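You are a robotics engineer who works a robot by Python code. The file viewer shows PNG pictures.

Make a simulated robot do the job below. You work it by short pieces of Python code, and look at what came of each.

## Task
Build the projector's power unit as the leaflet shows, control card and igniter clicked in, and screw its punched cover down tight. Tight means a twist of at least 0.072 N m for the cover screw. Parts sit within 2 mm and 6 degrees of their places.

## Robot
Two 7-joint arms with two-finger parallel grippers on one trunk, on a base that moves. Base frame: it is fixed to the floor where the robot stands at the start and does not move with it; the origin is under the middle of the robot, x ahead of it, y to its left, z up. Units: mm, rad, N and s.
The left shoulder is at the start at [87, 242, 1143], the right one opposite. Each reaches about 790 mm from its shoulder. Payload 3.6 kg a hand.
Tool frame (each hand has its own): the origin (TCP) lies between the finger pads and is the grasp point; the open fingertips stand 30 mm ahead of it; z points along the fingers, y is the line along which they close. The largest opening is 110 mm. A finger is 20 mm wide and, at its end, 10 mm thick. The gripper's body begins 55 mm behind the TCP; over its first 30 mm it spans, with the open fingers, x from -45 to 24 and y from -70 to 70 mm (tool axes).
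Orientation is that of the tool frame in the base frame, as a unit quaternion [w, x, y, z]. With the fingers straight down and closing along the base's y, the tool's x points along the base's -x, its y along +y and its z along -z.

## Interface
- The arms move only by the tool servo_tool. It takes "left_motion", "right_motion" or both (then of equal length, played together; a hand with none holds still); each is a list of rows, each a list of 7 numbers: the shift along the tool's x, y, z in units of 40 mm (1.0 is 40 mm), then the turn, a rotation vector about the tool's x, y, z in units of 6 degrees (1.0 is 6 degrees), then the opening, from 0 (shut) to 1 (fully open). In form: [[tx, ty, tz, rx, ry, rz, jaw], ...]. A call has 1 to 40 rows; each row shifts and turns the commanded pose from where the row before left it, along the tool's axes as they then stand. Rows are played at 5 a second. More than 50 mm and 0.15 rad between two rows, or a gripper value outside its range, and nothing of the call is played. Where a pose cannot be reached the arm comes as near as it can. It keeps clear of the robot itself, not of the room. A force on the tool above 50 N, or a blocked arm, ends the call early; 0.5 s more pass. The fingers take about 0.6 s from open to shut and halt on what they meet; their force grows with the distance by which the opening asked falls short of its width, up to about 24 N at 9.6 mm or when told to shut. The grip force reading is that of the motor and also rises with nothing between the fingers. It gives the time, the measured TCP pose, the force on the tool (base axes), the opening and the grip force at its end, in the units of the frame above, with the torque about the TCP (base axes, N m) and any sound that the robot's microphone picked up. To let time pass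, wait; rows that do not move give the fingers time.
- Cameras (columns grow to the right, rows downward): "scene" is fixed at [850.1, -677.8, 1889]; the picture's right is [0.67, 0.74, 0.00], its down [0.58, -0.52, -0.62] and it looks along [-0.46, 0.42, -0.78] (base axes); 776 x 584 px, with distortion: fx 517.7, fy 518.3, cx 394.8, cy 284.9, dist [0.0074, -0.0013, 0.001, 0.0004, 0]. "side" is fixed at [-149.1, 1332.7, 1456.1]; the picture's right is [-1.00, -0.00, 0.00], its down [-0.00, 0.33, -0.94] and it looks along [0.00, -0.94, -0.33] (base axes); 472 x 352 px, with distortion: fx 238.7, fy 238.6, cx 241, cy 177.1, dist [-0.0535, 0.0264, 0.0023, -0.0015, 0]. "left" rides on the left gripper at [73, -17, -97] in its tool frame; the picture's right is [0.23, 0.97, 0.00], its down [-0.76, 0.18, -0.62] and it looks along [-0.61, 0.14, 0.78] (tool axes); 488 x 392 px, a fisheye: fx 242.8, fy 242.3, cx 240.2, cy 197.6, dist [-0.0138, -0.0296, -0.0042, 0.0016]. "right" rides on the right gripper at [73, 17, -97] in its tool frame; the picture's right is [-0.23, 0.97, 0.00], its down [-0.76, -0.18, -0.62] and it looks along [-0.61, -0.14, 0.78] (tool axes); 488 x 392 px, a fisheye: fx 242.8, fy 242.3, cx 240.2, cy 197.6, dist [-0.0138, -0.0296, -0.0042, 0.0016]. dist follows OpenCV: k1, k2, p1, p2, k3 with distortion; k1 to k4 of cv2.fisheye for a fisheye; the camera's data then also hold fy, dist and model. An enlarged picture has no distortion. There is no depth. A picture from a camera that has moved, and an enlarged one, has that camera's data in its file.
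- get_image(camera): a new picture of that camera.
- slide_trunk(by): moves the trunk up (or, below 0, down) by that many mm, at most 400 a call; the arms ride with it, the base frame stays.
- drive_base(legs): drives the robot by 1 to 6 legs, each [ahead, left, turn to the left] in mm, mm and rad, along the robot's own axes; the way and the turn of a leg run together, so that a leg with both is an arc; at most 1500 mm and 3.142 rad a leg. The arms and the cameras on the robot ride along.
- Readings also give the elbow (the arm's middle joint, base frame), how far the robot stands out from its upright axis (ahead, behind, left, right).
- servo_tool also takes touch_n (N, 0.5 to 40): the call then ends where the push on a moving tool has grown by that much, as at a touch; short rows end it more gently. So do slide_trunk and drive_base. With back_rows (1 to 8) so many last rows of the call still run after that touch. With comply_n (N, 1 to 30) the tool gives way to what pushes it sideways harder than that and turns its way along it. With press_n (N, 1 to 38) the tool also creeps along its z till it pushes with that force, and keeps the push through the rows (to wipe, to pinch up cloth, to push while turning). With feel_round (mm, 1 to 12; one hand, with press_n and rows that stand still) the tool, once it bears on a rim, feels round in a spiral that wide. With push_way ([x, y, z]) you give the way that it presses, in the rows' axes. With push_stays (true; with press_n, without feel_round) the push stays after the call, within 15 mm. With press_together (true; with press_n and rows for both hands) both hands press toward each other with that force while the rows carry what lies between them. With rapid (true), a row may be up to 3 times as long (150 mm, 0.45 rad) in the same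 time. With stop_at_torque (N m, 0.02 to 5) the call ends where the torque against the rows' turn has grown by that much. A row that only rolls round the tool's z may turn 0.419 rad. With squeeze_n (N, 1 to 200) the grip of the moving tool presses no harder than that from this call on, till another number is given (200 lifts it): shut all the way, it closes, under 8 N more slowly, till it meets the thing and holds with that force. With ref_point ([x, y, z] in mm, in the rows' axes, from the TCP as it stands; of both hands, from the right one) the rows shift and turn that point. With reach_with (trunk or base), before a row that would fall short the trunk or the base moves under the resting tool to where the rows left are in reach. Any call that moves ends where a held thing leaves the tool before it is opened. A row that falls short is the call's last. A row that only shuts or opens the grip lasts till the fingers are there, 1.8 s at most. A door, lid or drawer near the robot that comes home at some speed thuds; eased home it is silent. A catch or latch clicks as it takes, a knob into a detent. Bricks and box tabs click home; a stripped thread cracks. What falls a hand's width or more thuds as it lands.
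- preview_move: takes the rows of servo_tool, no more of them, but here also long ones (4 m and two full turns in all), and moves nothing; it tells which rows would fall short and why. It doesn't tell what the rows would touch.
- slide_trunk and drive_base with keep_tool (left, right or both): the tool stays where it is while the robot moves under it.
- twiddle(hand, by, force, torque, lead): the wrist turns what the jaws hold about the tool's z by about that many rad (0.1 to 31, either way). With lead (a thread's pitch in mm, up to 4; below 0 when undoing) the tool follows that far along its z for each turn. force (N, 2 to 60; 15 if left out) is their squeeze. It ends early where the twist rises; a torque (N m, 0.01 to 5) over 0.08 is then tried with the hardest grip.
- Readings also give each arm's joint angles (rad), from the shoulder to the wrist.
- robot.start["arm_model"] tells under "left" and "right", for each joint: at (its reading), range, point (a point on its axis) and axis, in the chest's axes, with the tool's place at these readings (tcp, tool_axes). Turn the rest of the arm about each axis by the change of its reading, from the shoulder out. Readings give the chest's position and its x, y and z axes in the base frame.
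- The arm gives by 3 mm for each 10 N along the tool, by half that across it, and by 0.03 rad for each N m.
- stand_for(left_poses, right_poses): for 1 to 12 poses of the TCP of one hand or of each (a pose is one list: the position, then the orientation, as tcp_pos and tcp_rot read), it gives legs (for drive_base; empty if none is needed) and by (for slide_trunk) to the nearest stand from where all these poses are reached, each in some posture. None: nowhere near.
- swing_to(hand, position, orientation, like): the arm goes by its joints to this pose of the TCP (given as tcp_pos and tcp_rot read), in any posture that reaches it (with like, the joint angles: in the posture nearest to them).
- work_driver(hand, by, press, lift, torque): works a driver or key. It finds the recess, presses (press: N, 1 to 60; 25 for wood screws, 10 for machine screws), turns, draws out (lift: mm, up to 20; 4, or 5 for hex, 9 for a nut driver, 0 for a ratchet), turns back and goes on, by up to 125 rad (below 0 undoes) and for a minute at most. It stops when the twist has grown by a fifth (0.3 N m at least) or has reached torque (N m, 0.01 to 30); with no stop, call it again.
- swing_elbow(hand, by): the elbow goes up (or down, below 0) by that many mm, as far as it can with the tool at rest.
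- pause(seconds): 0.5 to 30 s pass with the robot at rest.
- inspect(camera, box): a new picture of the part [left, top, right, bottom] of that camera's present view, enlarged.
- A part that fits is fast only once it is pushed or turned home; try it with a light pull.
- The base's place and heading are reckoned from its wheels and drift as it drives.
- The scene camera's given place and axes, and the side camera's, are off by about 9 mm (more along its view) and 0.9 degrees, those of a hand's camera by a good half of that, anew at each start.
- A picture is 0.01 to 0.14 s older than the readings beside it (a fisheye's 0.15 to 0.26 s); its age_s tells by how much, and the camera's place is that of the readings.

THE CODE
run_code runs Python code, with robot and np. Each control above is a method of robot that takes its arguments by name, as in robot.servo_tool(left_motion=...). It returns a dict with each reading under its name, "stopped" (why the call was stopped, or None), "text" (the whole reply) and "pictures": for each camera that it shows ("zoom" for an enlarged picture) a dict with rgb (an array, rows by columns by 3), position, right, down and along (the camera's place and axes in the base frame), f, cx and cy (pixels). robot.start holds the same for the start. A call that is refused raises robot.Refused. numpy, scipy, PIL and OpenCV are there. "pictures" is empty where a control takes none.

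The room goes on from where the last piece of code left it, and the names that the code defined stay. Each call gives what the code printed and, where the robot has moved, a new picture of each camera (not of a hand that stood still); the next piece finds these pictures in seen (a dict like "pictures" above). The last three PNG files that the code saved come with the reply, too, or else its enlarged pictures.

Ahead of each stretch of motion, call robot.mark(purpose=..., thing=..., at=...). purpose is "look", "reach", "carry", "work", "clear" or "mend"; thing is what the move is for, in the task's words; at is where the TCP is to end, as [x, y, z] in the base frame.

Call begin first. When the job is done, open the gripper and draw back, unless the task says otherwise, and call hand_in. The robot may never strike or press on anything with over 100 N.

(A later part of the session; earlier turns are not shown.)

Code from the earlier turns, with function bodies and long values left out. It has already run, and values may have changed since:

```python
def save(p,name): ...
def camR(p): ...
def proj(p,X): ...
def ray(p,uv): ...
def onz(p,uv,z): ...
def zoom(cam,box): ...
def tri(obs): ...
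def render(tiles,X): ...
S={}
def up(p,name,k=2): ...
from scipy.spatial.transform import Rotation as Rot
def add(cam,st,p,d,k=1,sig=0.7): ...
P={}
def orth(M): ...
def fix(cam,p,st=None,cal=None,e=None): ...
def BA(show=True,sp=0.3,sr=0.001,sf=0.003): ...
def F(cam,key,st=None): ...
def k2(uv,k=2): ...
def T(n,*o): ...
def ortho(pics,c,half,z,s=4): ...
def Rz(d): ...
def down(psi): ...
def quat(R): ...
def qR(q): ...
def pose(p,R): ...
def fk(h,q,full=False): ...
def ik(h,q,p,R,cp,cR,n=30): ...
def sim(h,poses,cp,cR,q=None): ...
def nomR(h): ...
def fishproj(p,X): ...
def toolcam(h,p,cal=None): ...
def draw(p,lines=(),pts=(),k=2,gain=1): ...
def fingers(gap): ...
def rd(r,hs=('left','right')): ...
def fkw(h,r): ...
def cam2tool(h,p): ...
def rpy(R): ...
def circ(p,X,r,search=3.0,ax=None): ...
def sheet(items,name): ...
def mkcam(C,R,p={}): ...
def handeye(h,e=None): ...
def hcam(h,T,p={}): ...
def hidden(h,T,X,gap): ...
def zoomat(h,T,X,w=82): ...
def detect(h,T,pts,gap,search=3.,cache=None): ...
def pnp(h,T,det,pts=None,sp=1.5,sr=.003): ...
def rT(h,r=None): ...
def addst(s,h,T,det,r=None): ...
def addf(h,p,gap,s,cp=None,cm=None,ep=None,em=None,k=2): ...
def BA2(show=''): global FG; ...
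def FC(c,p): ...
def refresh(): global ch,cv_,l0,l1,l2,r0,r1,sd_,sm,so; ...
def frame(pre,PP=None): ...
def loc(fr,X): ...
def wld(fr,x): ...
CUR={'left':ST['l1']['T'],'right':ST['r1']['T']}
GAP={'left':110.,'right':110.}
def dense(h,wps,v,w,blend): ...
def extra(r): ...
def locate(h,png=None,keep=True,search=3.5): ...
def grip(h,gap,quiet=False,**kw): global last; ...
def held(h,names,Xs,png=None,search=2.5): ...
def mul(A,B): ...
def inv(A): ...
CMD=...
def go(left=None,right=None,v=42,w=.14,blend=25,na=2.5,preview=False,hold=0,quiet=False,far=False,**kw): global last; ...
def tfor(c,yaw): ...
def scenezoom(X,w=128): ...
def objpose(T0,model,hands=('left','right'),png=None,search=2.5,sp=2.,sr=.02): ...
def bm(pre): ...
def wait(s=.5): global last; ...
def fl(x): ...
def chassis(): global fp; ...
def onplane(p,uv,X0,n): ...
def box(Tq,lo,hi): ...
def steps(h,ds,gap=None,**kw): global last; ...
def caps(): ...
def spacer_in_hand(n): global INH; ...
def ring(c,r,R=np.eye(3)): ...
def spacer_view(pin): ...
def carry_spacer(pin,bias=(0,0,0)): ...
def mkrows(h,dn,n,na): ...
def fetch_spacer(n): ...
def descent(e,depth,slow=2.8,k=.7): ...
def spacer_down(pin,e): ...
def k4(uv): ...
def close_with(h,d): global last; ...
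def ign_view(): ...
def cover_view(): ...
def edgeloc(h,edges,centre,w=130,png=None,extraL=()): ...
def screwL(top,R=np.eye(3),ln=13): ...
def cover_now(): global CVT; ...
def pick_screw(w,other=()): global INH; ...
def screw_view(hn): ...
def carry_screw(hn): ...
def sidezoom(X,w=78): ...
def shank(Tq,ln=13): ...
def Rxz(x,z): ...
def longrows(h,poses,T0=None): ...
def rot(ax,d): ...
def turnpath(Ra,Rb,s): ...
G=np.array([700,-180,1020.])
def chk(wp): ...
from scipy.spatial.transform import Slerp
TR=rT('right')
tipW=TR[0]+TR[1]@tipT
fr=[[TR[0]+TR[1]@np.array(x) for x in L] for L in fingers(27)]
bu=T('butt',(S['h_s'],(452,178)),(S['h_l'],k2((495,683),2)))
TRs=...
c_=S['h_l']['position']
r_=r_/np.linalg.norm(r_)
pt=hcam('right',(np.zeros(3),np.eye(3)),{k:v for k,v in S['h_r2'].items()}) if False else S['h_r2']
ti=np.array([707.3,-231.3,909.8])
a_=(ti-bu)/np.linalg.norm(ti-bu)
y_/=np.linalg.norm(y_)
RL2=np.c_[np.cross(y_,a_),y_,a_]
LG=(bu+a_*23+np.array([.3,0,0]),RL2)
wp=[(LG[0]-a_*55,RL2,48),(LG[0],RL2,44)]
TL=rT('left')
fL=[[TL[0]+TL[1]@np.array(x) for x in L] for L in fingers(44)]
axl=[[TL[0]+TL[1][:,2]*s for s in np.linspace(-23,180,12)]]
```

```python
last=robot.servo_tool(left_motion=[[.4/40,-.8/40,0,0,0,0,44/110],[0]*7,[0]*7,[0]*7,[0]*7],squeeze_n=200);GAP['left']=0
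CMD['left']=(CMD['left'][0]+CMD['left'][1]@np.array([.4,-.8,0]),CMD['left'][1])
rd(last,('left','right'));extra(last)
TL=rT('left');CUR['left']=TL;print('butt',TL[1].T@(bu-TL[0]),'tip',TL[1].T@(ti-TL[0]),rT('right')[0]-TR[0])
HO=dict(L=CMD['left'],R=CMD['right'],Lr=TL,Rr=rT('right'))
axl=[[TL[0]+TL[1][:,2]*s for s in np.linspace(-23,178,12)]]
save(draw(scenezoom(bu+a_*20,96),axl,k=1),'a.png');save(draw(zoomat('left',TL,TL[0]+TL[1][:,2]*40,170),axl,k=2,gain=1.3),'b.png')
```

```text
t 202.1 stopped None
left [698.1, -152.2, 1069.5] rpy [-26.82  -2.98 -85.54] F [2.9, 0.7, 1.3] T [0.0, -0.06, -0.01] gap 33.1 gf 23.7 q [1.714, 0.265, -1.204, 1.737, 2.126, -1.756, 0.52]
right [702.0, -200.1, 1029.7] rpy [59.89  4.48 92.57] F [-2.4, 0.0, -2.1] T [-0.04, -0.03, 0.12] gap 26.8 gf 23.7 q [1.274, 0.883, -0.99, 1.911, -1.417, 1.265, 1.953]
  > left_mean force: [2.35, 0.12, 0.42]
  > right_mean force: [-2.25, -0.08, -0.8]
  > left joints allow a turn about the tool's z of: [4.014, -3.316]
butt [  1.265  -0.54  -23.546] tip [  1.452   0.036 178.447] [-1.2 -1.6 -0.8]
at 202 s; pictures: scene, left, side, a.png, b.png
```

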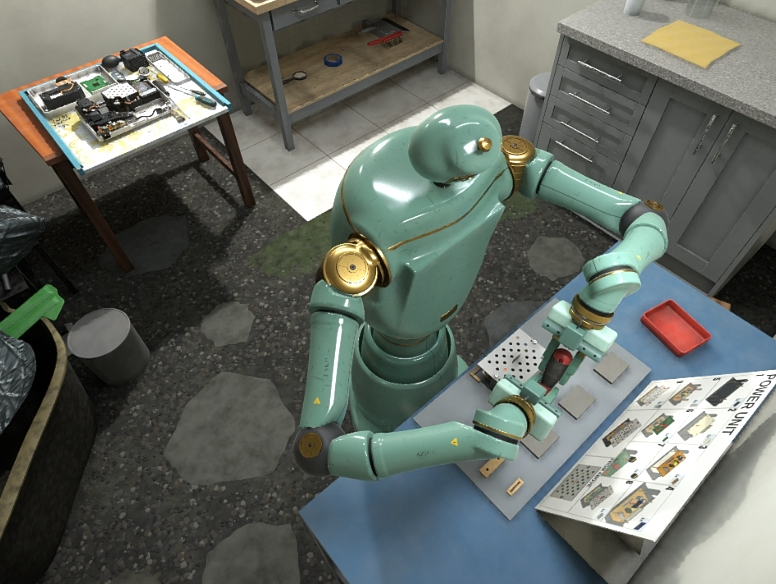

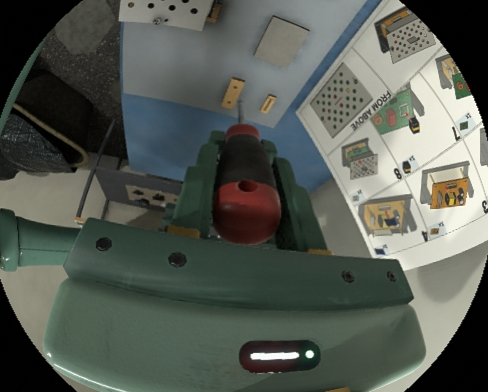

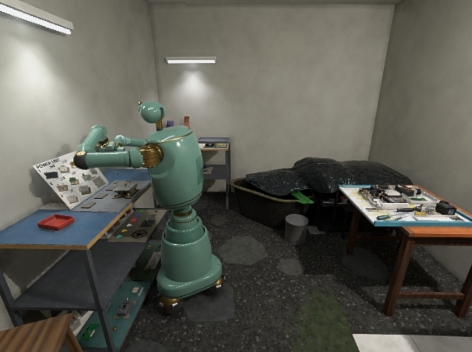

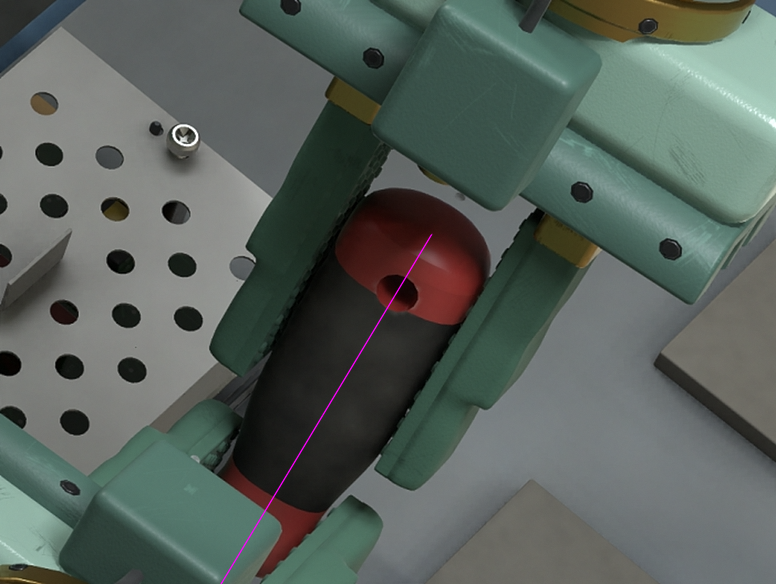

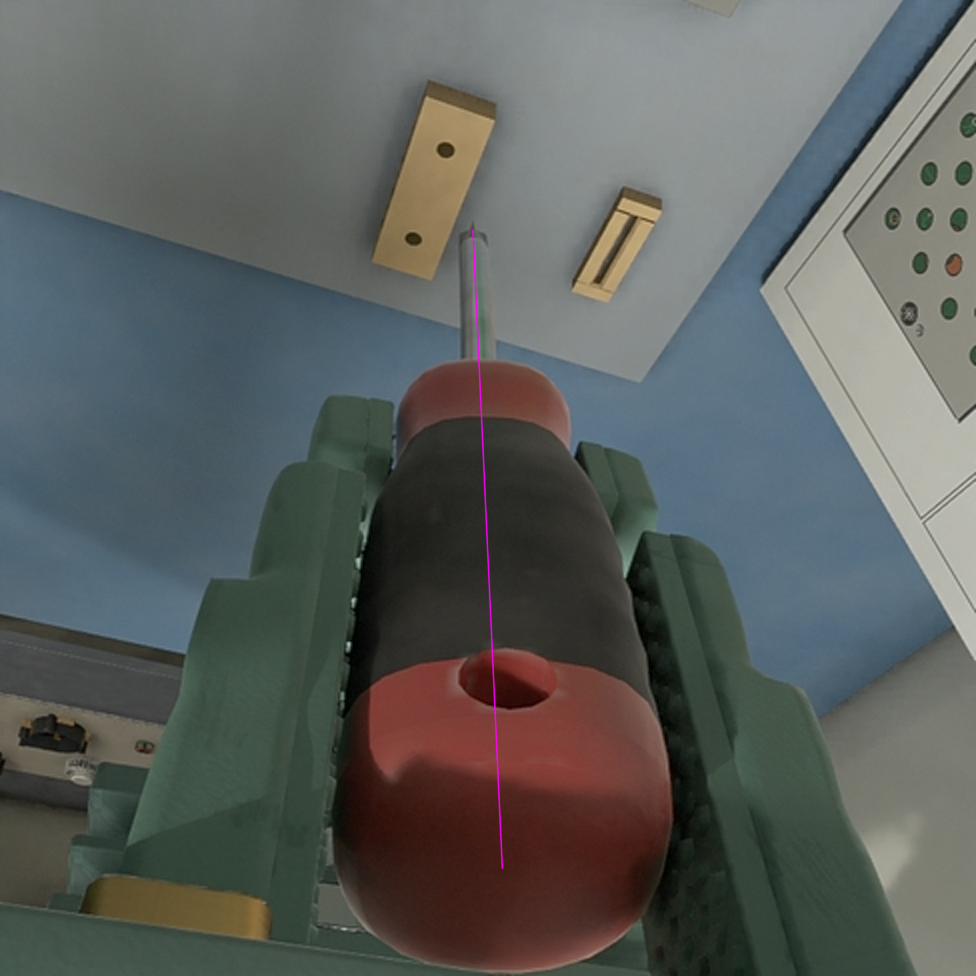

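```python
Rr=CMD['right'];B3=Rr[0]-Rr[1][:,2]*130
robot.mark(purpose='clear',thing='screwdriver',at=fl(B3))
grip('right',48)
go(right=[(B3,Rr[1],48)],far=True,v=40,na=2,hold=0)
cover_now();print(P['cbL'],P['cbR'])
RW=down(-70);tgt=np.array([P['cbR'][0],P['cbR'][1],889+178+13.])
Rm=Slerp([0,1],Rot.from_matrix([CMD['left'][1],RW]))(.8).as_matrix()
robot.mark(purpose='carry',thing='screwdriver to the cover screw',at=fl(tgt))
go(left=[(np.array([612,-159,1098.]),Rm,0),(tgt,RW,0)],far=True,v=30,w=.11,blend=20,na=3,hold=3)
TL=locate('left',None,keep=False)
def views(n,Ltip=178):
    global Zs,Zl
    TL=CUR['left'];axl=[[TL[0]+TL[1][:,2]*s for s in (Ltip-8,Ltip)]];X=np.array([P[n][0],P[n][1],892.])
    Zs=scenezoom(X,48);Zl=zoomat('left',TL,X,40)
    save(draw(Zs,axl,k=1),'a.png');save(draw(Zl,axl,k=2,gain=1.3),'b.png')
views('cbR')
```

```text
t 202.7 stopped None
right [702.8, -199.6, 1030.9] rpy [59.87  4.13 92.3 ] F [-0.3, 1.3, -0.4] T [-0.01, -0.01, -0.03] gap 47.8 gf 0.0 q [1.274, 0.887, -0.99, 1.915, -1.421, 1.258, 1.963]
  > left_mean force: [0.92, 0.19, 0.18]
  > right_mean force: [-0.89, -0.13, -0.62]
  > right joints allow a turn about the tool's z of: [1.047, -4.887]
t 204.3 stopped None
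right [710.6, -310.7, 1095.2] rpy [59.87  4.13 92.3 ] F [0.3, 0.4, -0.7] T [-0.02, 0.0, -0.05] gap 47.8 gf 0.0 q [1.37, 1.086, -0.894, 1.768, -1.281, 1.59, 1.682]
  > right joints allow a turn about the tool's z of: [1.396, -4.712]
cover 15 [ 0.81 -0.05 18.3 ] 0.05 res 0.08
[593.236 -31.417 880.568] [ 591.277 -161.428  880.554]
t 206.9 stopped None
left [592.0, -162.2, 1080.3] rpy [ -0.08   0.48 -70.05] F [-0.3, 0.5, -1.2] T [0.03, 0.0, 0.01] gap 33.1 gf 24.6 q [2.145, 0.044, -1.503, 1.763, 2.588, -1.916, 1.121]
  > left_mean force: [-0.05, -0.23, -1.04]
  > right_mean force: [0.01, 0.1, -0.14]
  > left joints allow a turn about the tool's z of: [4.887, -2.443]
left seen at [ 591.45 -162.09 1079.29] [ -0.03   0.55 -70.22] n 16 res 0.31 sd [0.53 0.52 0.26] | vs plan [ 0.18 -0.67 -0.71] [-0.03  0.55 -0.22] | vs reading [-0.5  0.1 -1. ]
at 207 s; pictures: scene, right, left, side, a.png, b.png
```

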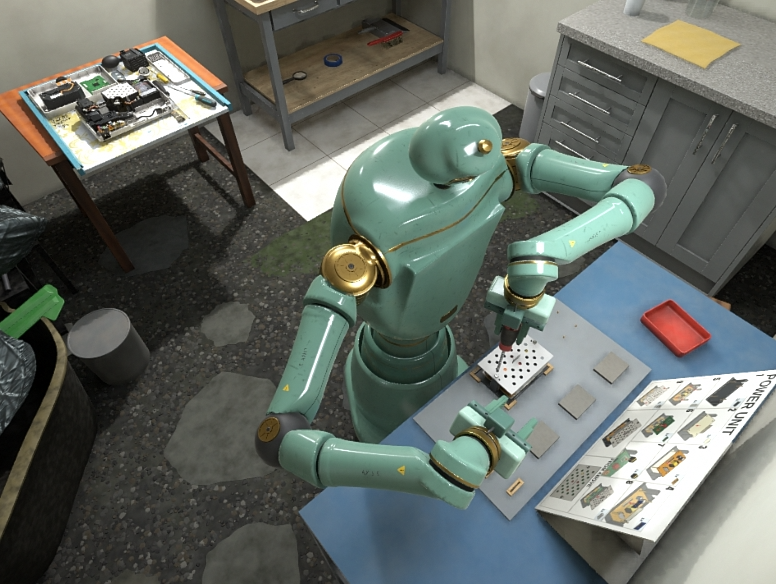

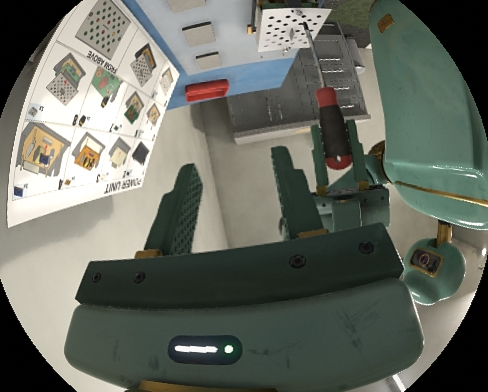

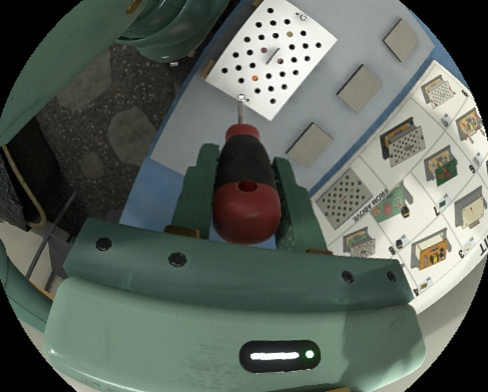

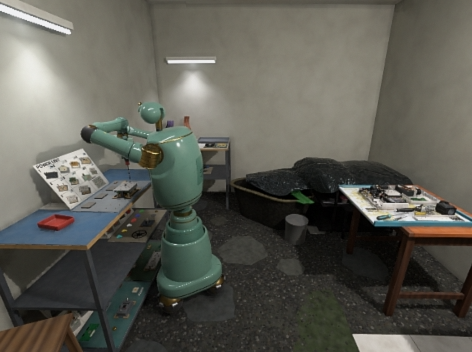

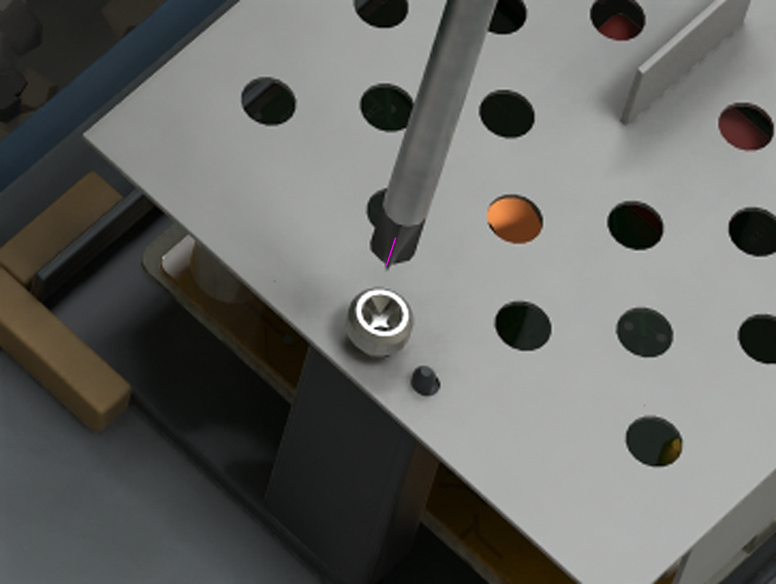

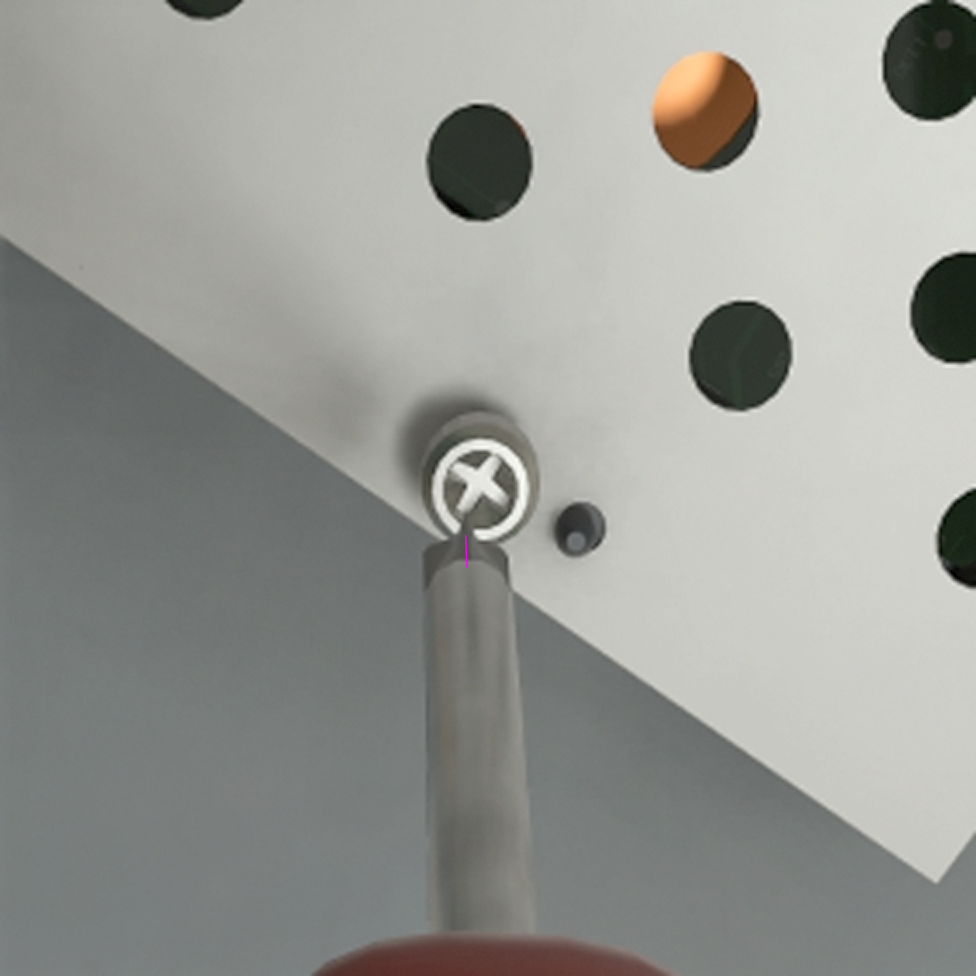

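```python
print([j['range'] for j in robot.start['arm_model']['left']['joints']] if 'joints' in robot.start['arm_model']['left'] else robot.start['arm_model']['left'])
CUR['right']=rT('right');TRo=locate('right',None,keep=False)
X=np.array([P['cbR'][0],P['cbR'][1],895.]);Zr=zoomat('right',TRo,X,40)
axl=[[TL[0]+TL[1][:,2]*s for s in (170,178)]]
save(draw(Zr,axl,k=2,gain=1.3),'a.png')
Zr2=zoomat('right',TRo,TL[0]+TL[1][:,2]*75,170);save(draw(Zr2,[[TL[0]+TL[1][:,2]*s for s in (-23,178)]],k=2,gain=1.3),'b.png')
T('head',(Zs,(382,312)),(Zl,k2((479,490),2)));print(TL[0]+TL[1][:,2]*178)
```

```text
{'at': [2.4274, 0.68504, -1.7387, 1.80624, 2.85658, -2.11342, 1.84202], 'range': [[-1.15192, 2.96706], [-0.40143, 2.56563], [-2.56563, 2.56563], [0.03491, 2.51327], [-2.86234, 2.86234], [-2.86234, 2.86234], [-3.00197, 3.00197]], 'point': [[19.3, 173.7, 0.2], [19.3, 241.7, 0.2], [66.8, 300.9, 55.0], [193.1, 416.9, 193.4], [248.1, 347.6, 232.4], [326.7, 173.3, 274.6], [337.0, 173.3, 220.6]], 'axis': [[0.0, -1.0, 0.0], [-0.756, 0.0, 0.6545], [-0.5069, -0.6327, -0.5855], [0.6762, 0.1294, -0.7252], [-0.4016, 0.89, -0.2157], [-0.9132, 0.2312, 0.3355], [-0.1868, -0.0001, 0.9824]], 'slides': [False, False, False, False, False, False, False], 'tcp': [362.2, 173.3, 87.9], 'tool_axes': [[-0.9824, -0.0008, -0.1868], [-0.0008, 1.0, -0.0001], [0.1868, 0.0001, -0.9824]]}
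right seen at [ 711.3  -312.58 1096.15] [59.99  4.09 92.22] n 16 res 0.13 sd [0.44 0.35 0.45] | vs plan [ 0.7  -1.58  0.85] [ 0.12  0.05 -0.07] | vs reading [ 0.7 -1.6  0.9]
head [ 590.9 -161.7  888.8] [0.1 0.1]
[ 589.757 -162.17   901.302]
at 207 s; pictures: a.png, b.png
```

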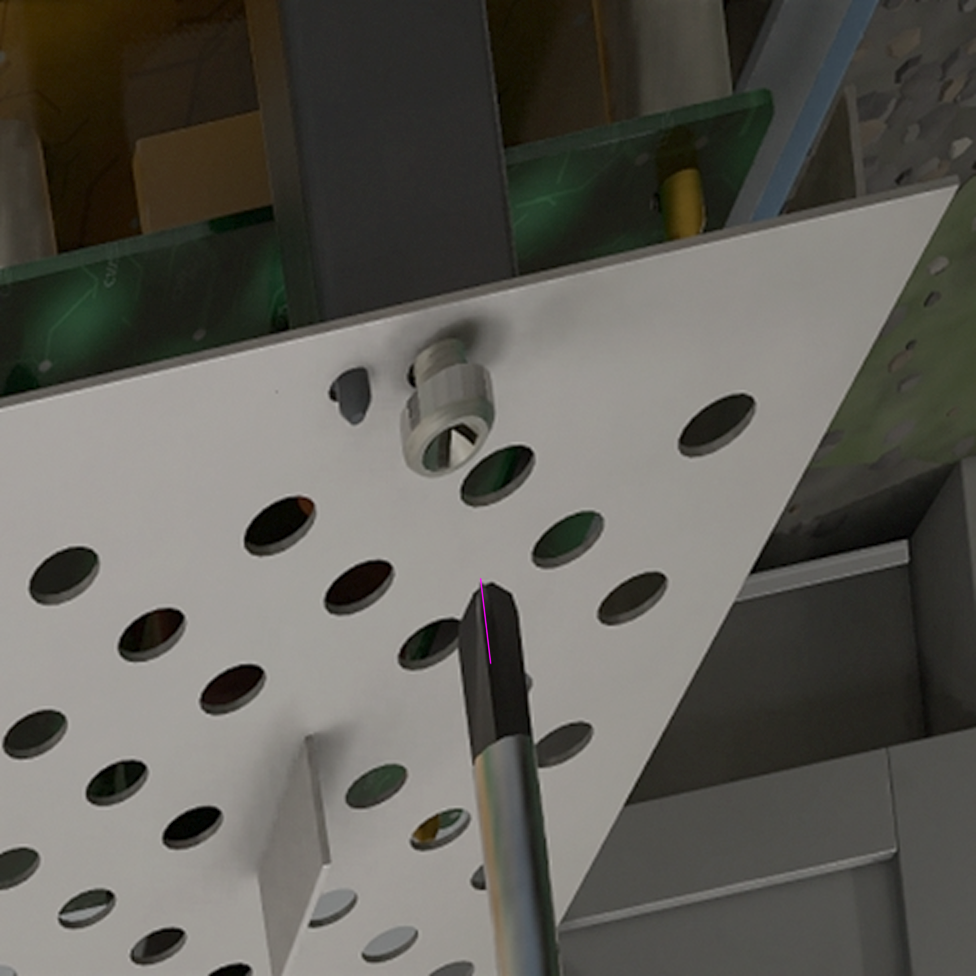

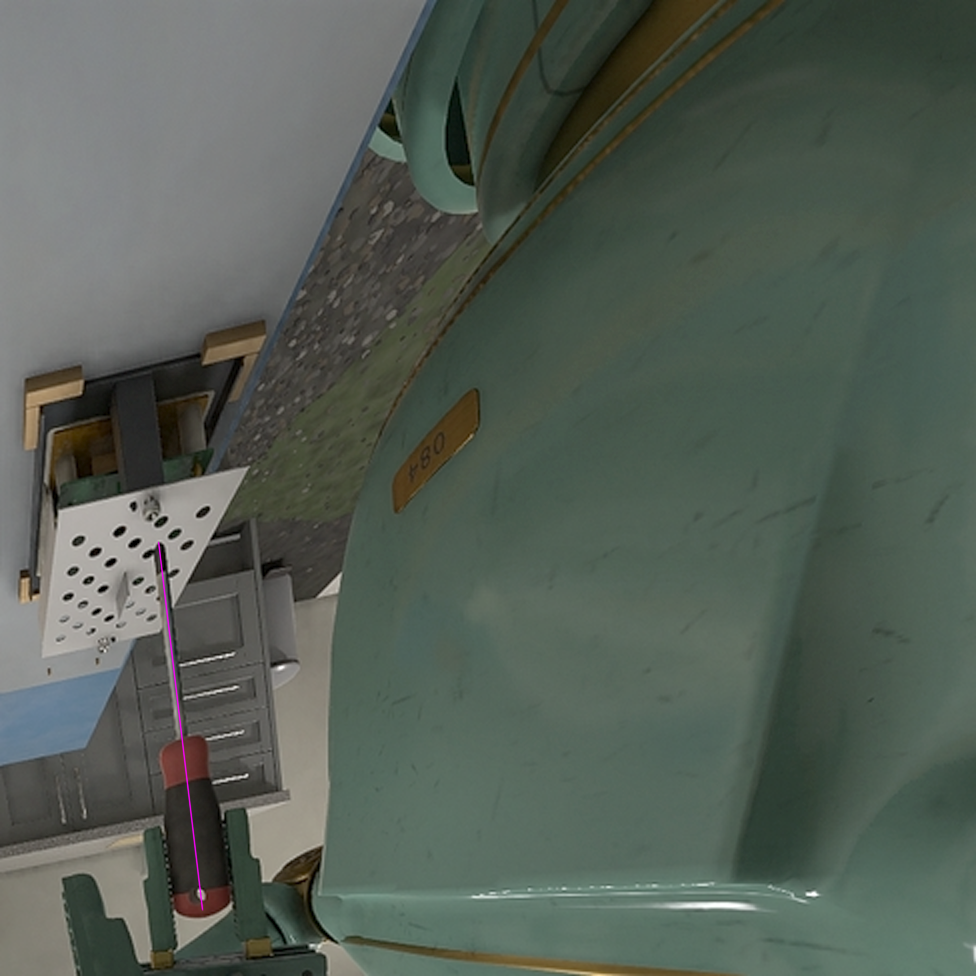

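```python
def nudge(h,d,rv,n=2,hold=3):
    global last
    R=CMD[h][1];d=np.array(d,float);rv=np.array(rv,float);ws={2:[.6,.4],3:[.45,.35,.2]}[n]
    rows=[fl(R.T@d*w/40)+fl(R.T@rv*w/6)+[GAP[h]/110] for w in ws]+[[0,0,0,0,0,0,GAP[h]/110]]*hold
    last=robot.servo_tool(**{h+'_motion':rows});Q=Rot.from_rotvec(np.radians(rv)).as_matrix()
    CMD[h]=(CMD[h][0]+d,Q@R);CUR[h]=(CUR[h][0]+d,Q@CUR[h][1]);rd(last,(h,));extra(last)
robot.mark(purpose='carry',thing='screwdriver to the cover screw',at=[591,-161.6,1071.5])
nudge('left',[-.3,.4,-7.8],[0,-.45,0])
TL=locate('left',None,keep=False);print('tip',TL[0]+TL[1][:,2]*177)
def views(n,Ltip=177):
    global Zs,Zl,Zr
    TL=CUR['left'];axl=[[TL[0]+TL[1][:,2]*s for s in (Ltip-8,Ltip)]];X=np.array([P[n][0],P[n][1],890.])
    Zs=scenezoom(X,48);Zl=zoomat('left',TL,X,40);Zr=zoomat('right',TRo,X,36)
    save(draw(Zs,axl,k=1),'a.png');save(draw(Zl,axl,k=1,gain=1.3),'b.png');save(draw(Zr,axl,k=2,gain=1.3),'c.png')
views('cbR')
```

```text
t 208.0 stopped None
left [590.6, -161.8, 1071.5] rpy [ -0.07  -0.09 -70.21] F [0.0, -0.3, -0.6] T [-0.01, 0.03, -0.01] gap 33.1 gf 23.2 q [2.133, 0.04, -1.511, 1.782, 2.555, -1.901, 1.129]
  > left_mean force: [-0.09, 0.06, -0.82]
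  > right_mean force: [0.31, 0.03, 0.35]
  > left joints allow a turn about the tool's z of: [4.887, -2.443]
left seen at [ 590.1  -162.42 1071.58] [ -0.12  -0.08 -70.21] n 16 res 0.20 sd [0.5  0.5  0.25] | vs plan [-1.05 -0.73  0.09] [-0.09 -0.17  0.02] | vs reading [-0.5 -0.6  0.1]
tip [ 590.34  -162.786  894.585]
at 208 s; pictures: scene, left, side, a.png, b.png, c.png
```

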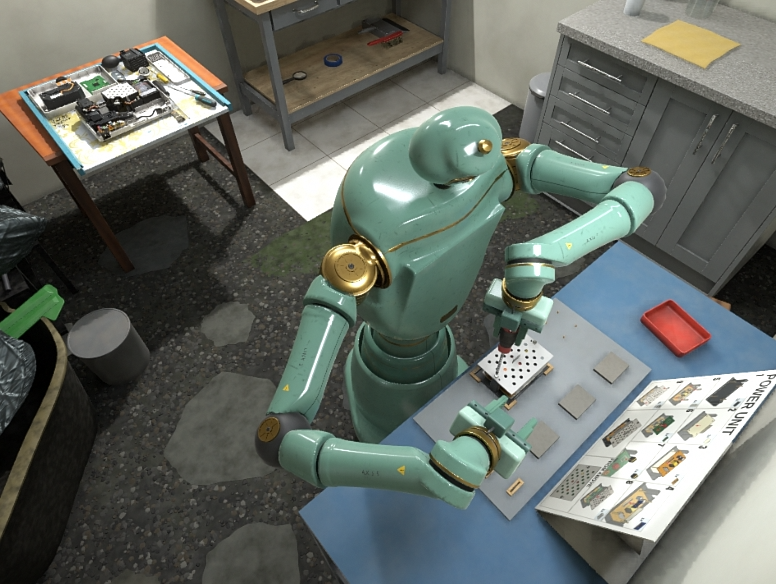

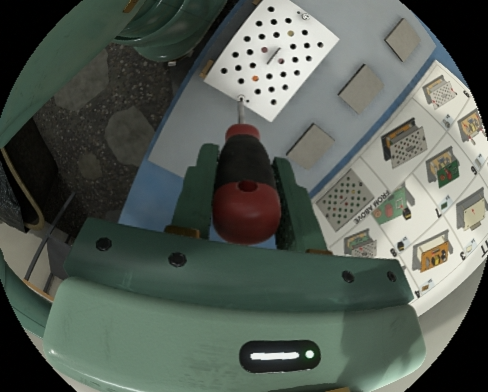

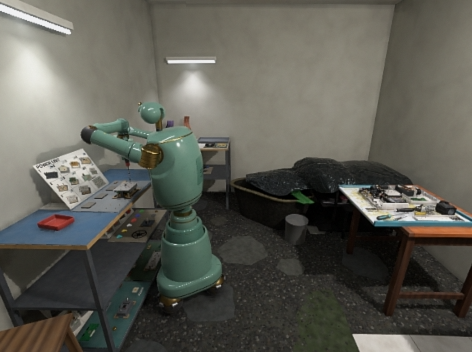

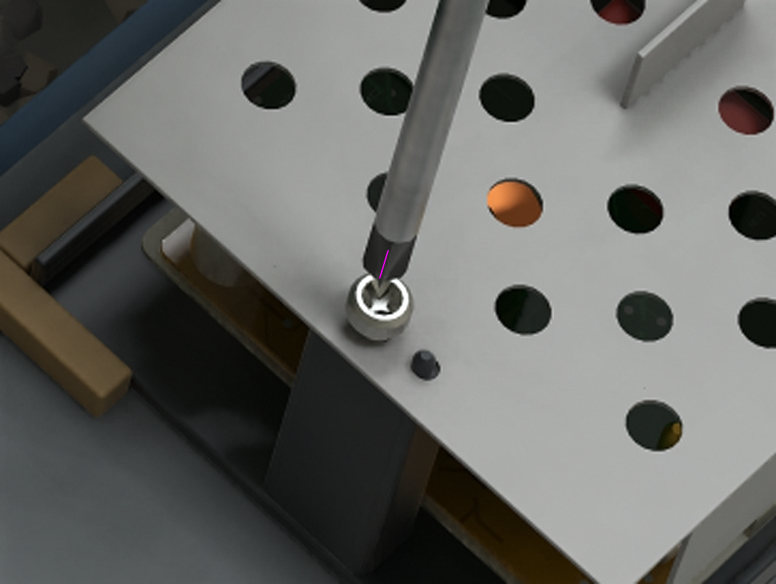

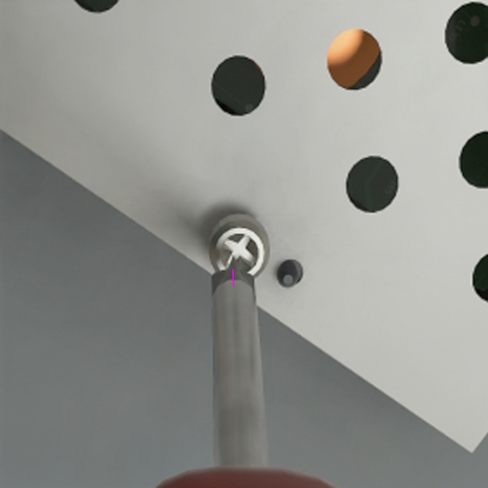

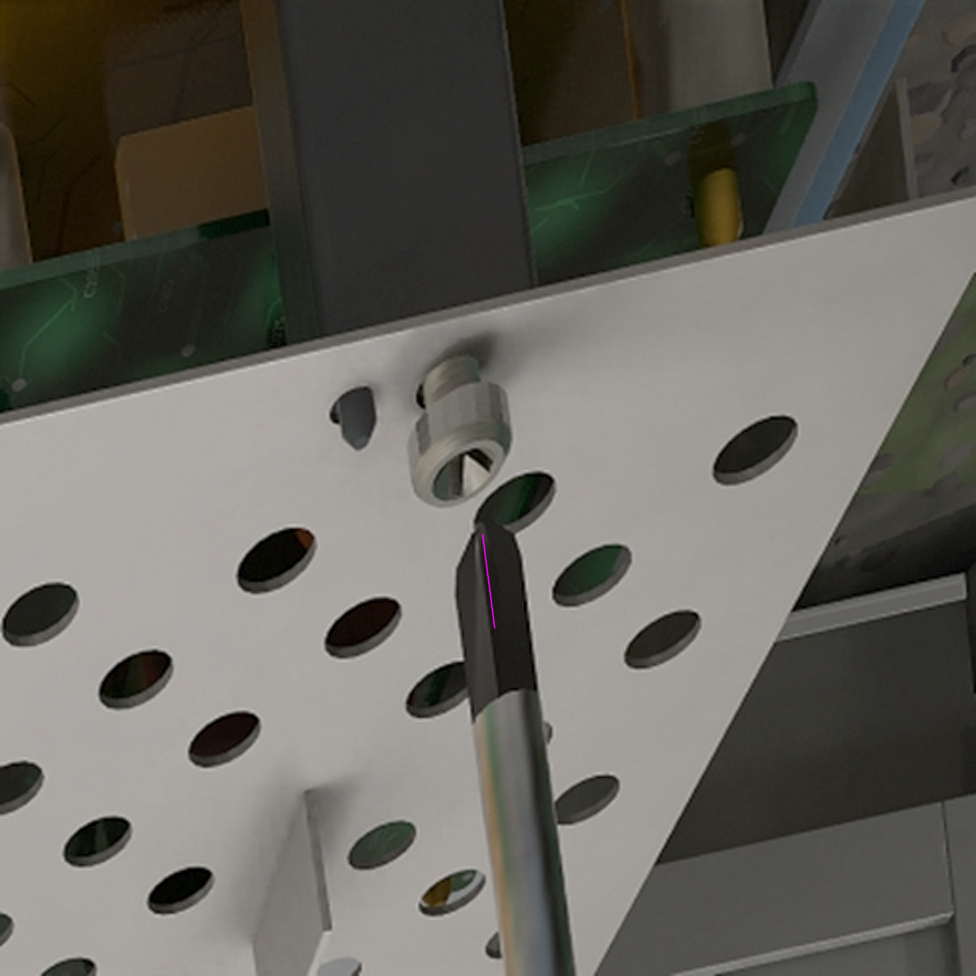

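```python
robot.mark(purpose='work',thing='cover screw (right)',at=[591,-161.6,1060])
W0=CMD['left']
last=robot.work_driver(hand='left',by=60,press=10,lift=4,torque=0.12);print(last['text'])
CUR['left']=CMD['left']=rT('left')
X=np.array([P['cbR'][0],P['cbR'][1],888.])
save(draw(scenezoom(X,48),k=1),'a.png');save(draw(zoomat('right',TRo,X,36),k=2,gain=1.3),'c.png')
```

```text
time: 270.5
left_tcp_pos: [590.7, -159.3, 1065.1]
left_tcp_rot: [0.002, -0.443, 0.896, -0.004]
left_force: [0.1, 0.1, -1.3]
left_wrist_torque: [0.02, -0.04, 0.03]
left_finger_gap: 33.1
left_gripper_force: 23.8
left_joint angles: [1.672, -0.068, -1.108, 1.801, 2.81, -2.793, -2.29]
left_elbow: [631.2, 98.7, 1124.7]
right_tcp_pos: [710.2, -310.9, 1095.3]
right_tcp_rot: [-0.338, 0.637, -0.587, -0.368]
right_force: [0.6, -0.3, -0.4]
right_wrist_torque: [0.04, -0.01, -0.04]
right_finger_gap: 47.8
right_gripper_force: 0.0
right_joint angles: [1.377, 1.087, -0.892, 1.772, -1.281, 1.593, 1.688]
right_elbow: [482.6, -607.2, 1094.6]
trunk travel left (down, up): [-256.0, 507.0]
robot x, y, heading: [231.5, -100.8, 0.007]
stands out: [539.0, 308.0, 301.0, 582.0]
chest position: [303.2, -100.4, 1143.2]
chest axes: [[0.9816, 0.0071, -0.1908], [-0.0072, 1.0, 0.0002], [0.1908, 0.0012, 0.9816]]
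turned: 17.785
at 271 s; pictures: scene, left, side, a.png, c.png
```

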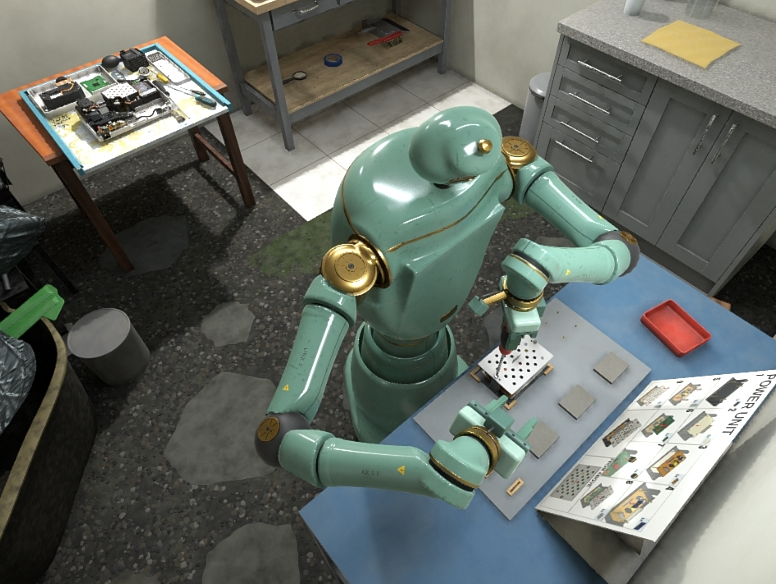

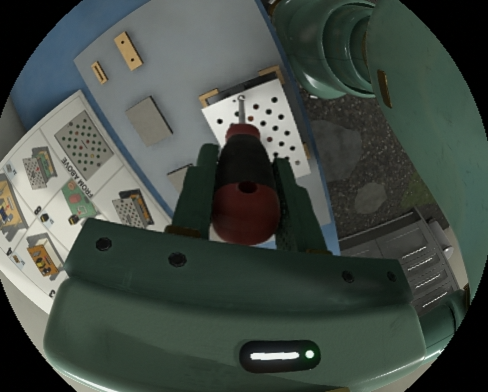

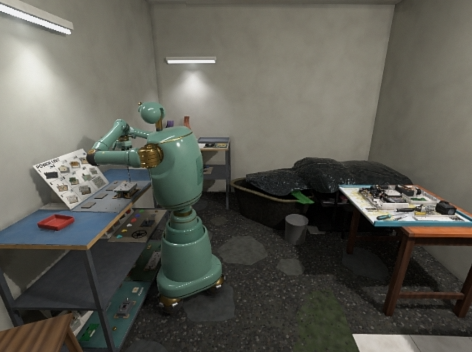

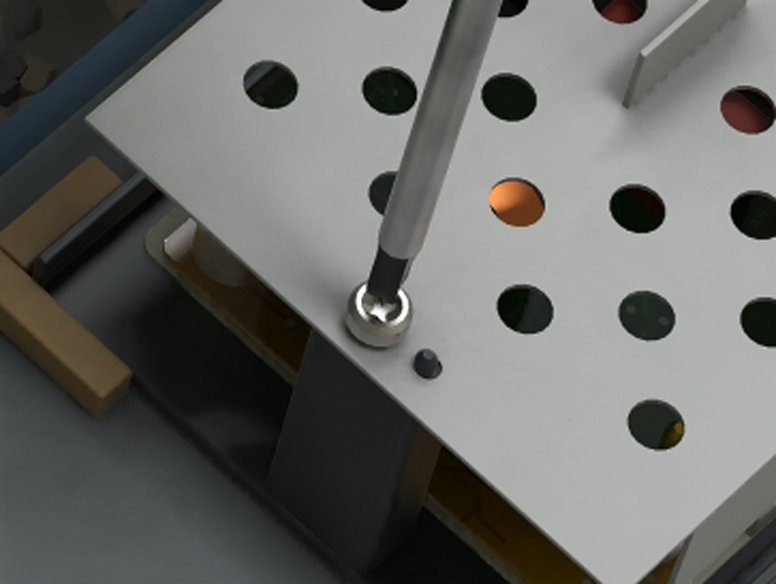

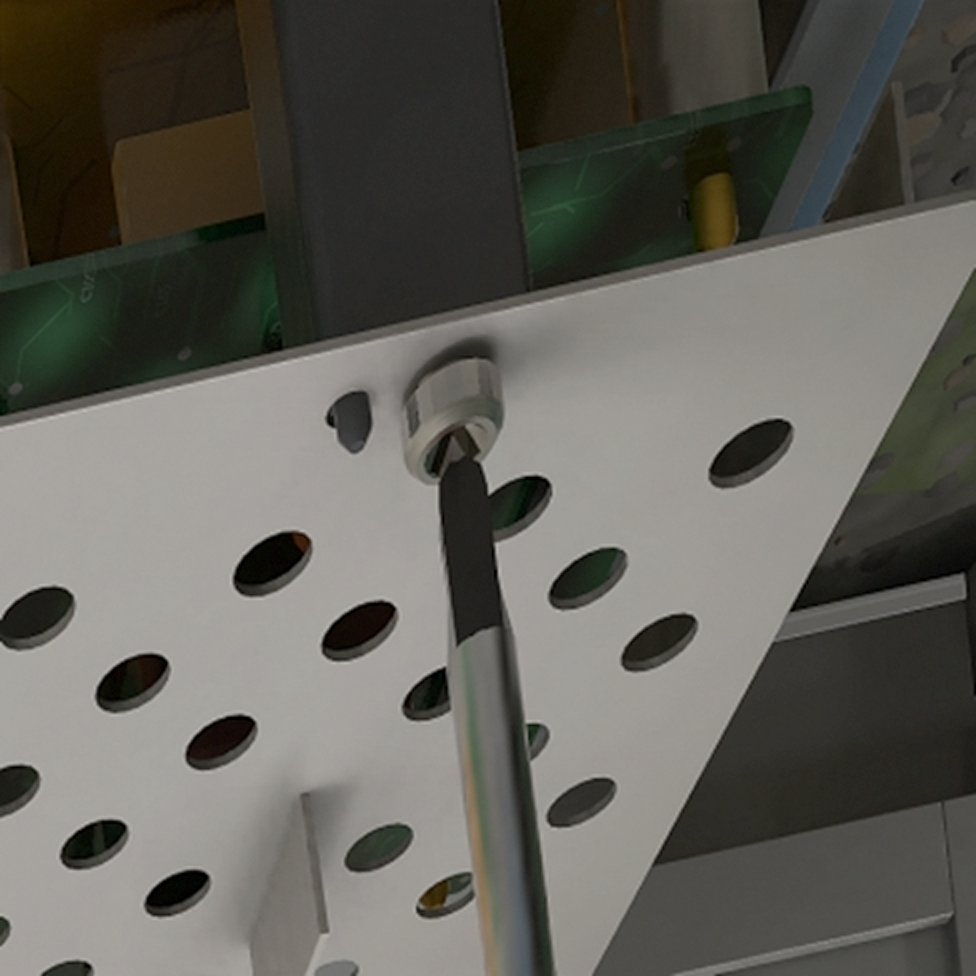

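```python
print(rpy(rT('left')[1]),last['stopped'])
last=robot.work_driver(hand='left',by=40,press=10,lift=4,torque=0.12);rd(last,('left',));print(last['stopped']);print(last['text'][-500:])
CUR['left']=CMD['left']=rT('left')
save(draw(scenezoom(X,48),k=1),'a.png');save(draw(zoomat('right',TRo,X,36),k=2,gain=1.3),'c.png')
```

```text
[-0.31 -0.41 52.62] None
t 314.7 stopped the twist has grown
left [588.8, -160.1, 1058.4] rpy [ -0.7   -0.75 -33.61] F [-0.6, -0.2, -1.4] T [0.01, 0.03, 0.02] gap 32.8 gf 23.2 q [2.433, 0.017, -1.822, 1.815, 2.608, -1.449, 1.424]
the twist has grown
right_wrist_torque: [-0.01, 0.02, 0.01]
right_finger_gap: 47.8
right_gripper_force: 0.1
right_joint angles: [1.377, 1.087, -0.892, 1.772, -1.281, 1.593, 1.688]
right_elbow: [485.6, -608.0, 1094.3]
trunk travel left (down, up): [-256.0, 507.0]
robot x, y, heading: [231.5, -100.8, 0.007]
stands out: [539.0, 308.0, 301.0, 582.0]
chest position: [303.9, -101.4, 1143.3]
chest axes: [[0.9817, 0.007, -0.1905], [-0.0071, 1.0, 0.0002], [0.1905, 0.0012, 0.9817]]
turned: 14.399
stopped: the twist has grown
at 315 s; pictures: scene, left, side, a.png, c.png
```

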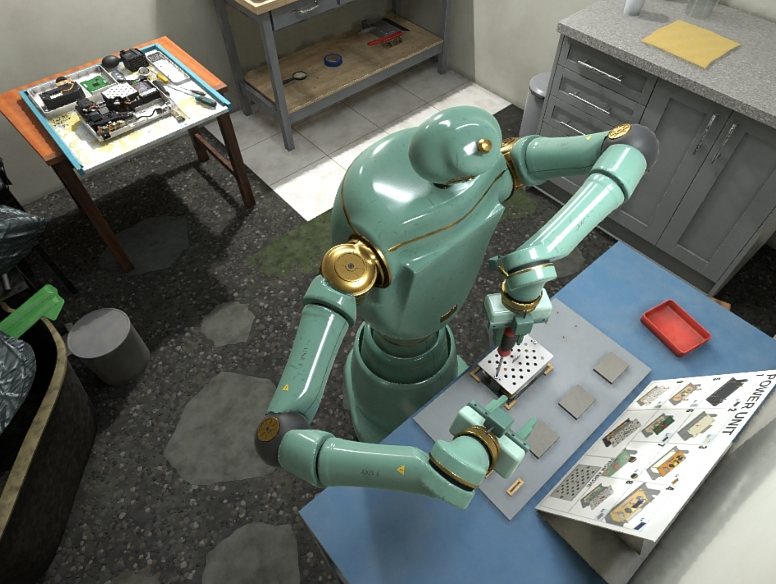

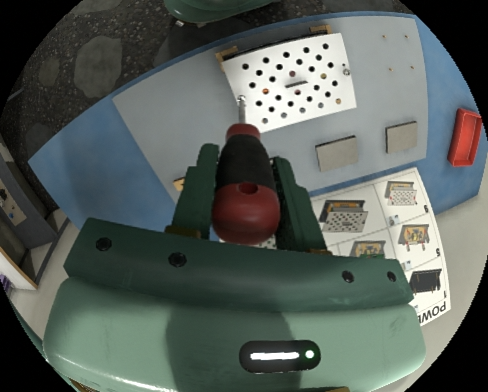

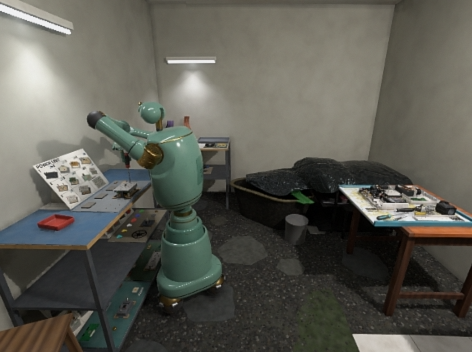

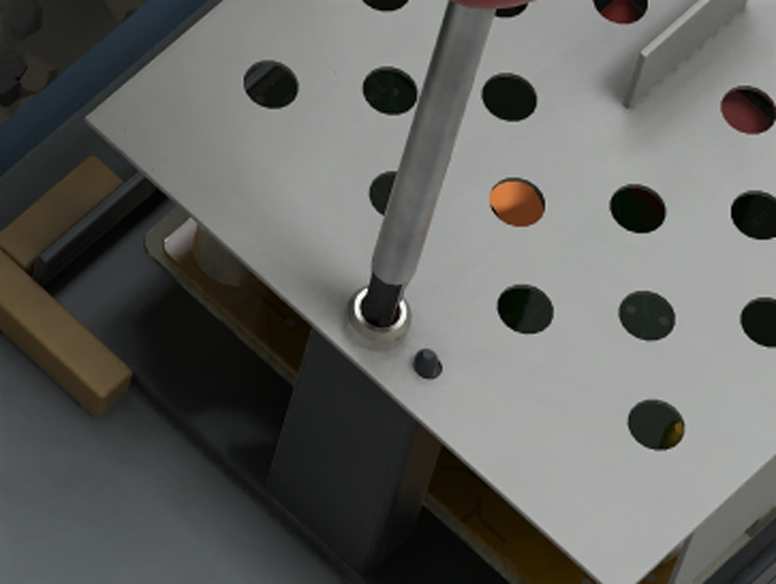

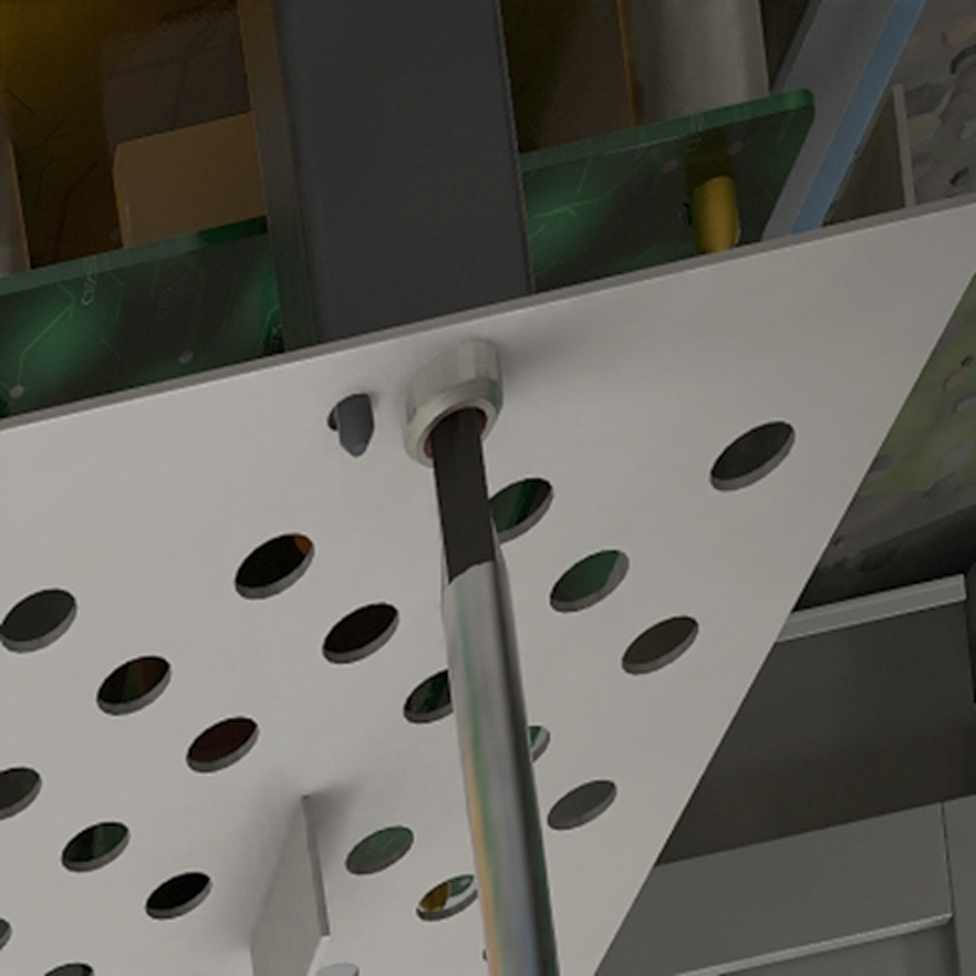

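```python
print([k for k in last if 'sound' in k or 'hear' in k or 'amiss' in k], 'crack' in last['text'])
def twistcheck():
    global last
    p0=rpy(rT('left')[1])[2]
    last=robot.servo_tool(left_motion=[[0]*7]*2+[[0,0,0,0,0,1.25/6,0]]*18,press_n=10,push_stays=True,stop_at_torque=0.12)
    rd(last,('left',));extra(last);print('turned deg',p0-rpy(rT('left')[1])[2])
    tq=[last['left_wrist_torque'][2]]
    r=robot.get_image(camera='left');print([k for k in r if 'torque' in k])
    return tq
tq=twistcheck()
for i in range(2): wait(.5);tq.append(last['left_wrist_torque'][2]);print(last['left_force'])
print(tq)
CUR['left']=CMD['left']=rT('left')
save(draw(zoomat('right',TRo,X,36),k=2,gain=1.3),'c.png')
```

```text
[] False
t 317.2 stopped stopped in row 10 (left hand): the torque grew by the amount asked; the commanded pose is now the measured one
left [590.9, -161.9, 1059.0] rpy [ -0.67  -0.48 -41.33] F [0.0, 0.0, -2.2] T [-0.02, -0.04, 0.02] gap 32.8 gf 23.3 q [2.4, 0.026, -1.794, 1.81, 2.595, -1.489, 1.323]
  > left joints allow a turn about the tool's z of: [5.411, -2.094]
  > stopped in row 10 (left hand): the torque grew by the amount asked; the commanded pose is now the measured one
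turned deg 7.719999999999999
[]
[1.2, -0.5, -2.5]
[-1.0, 1.0, -1.7]
[0.02, 0.07, 0.05]
at 318 s; pictures: scene, left, side, c.png
```

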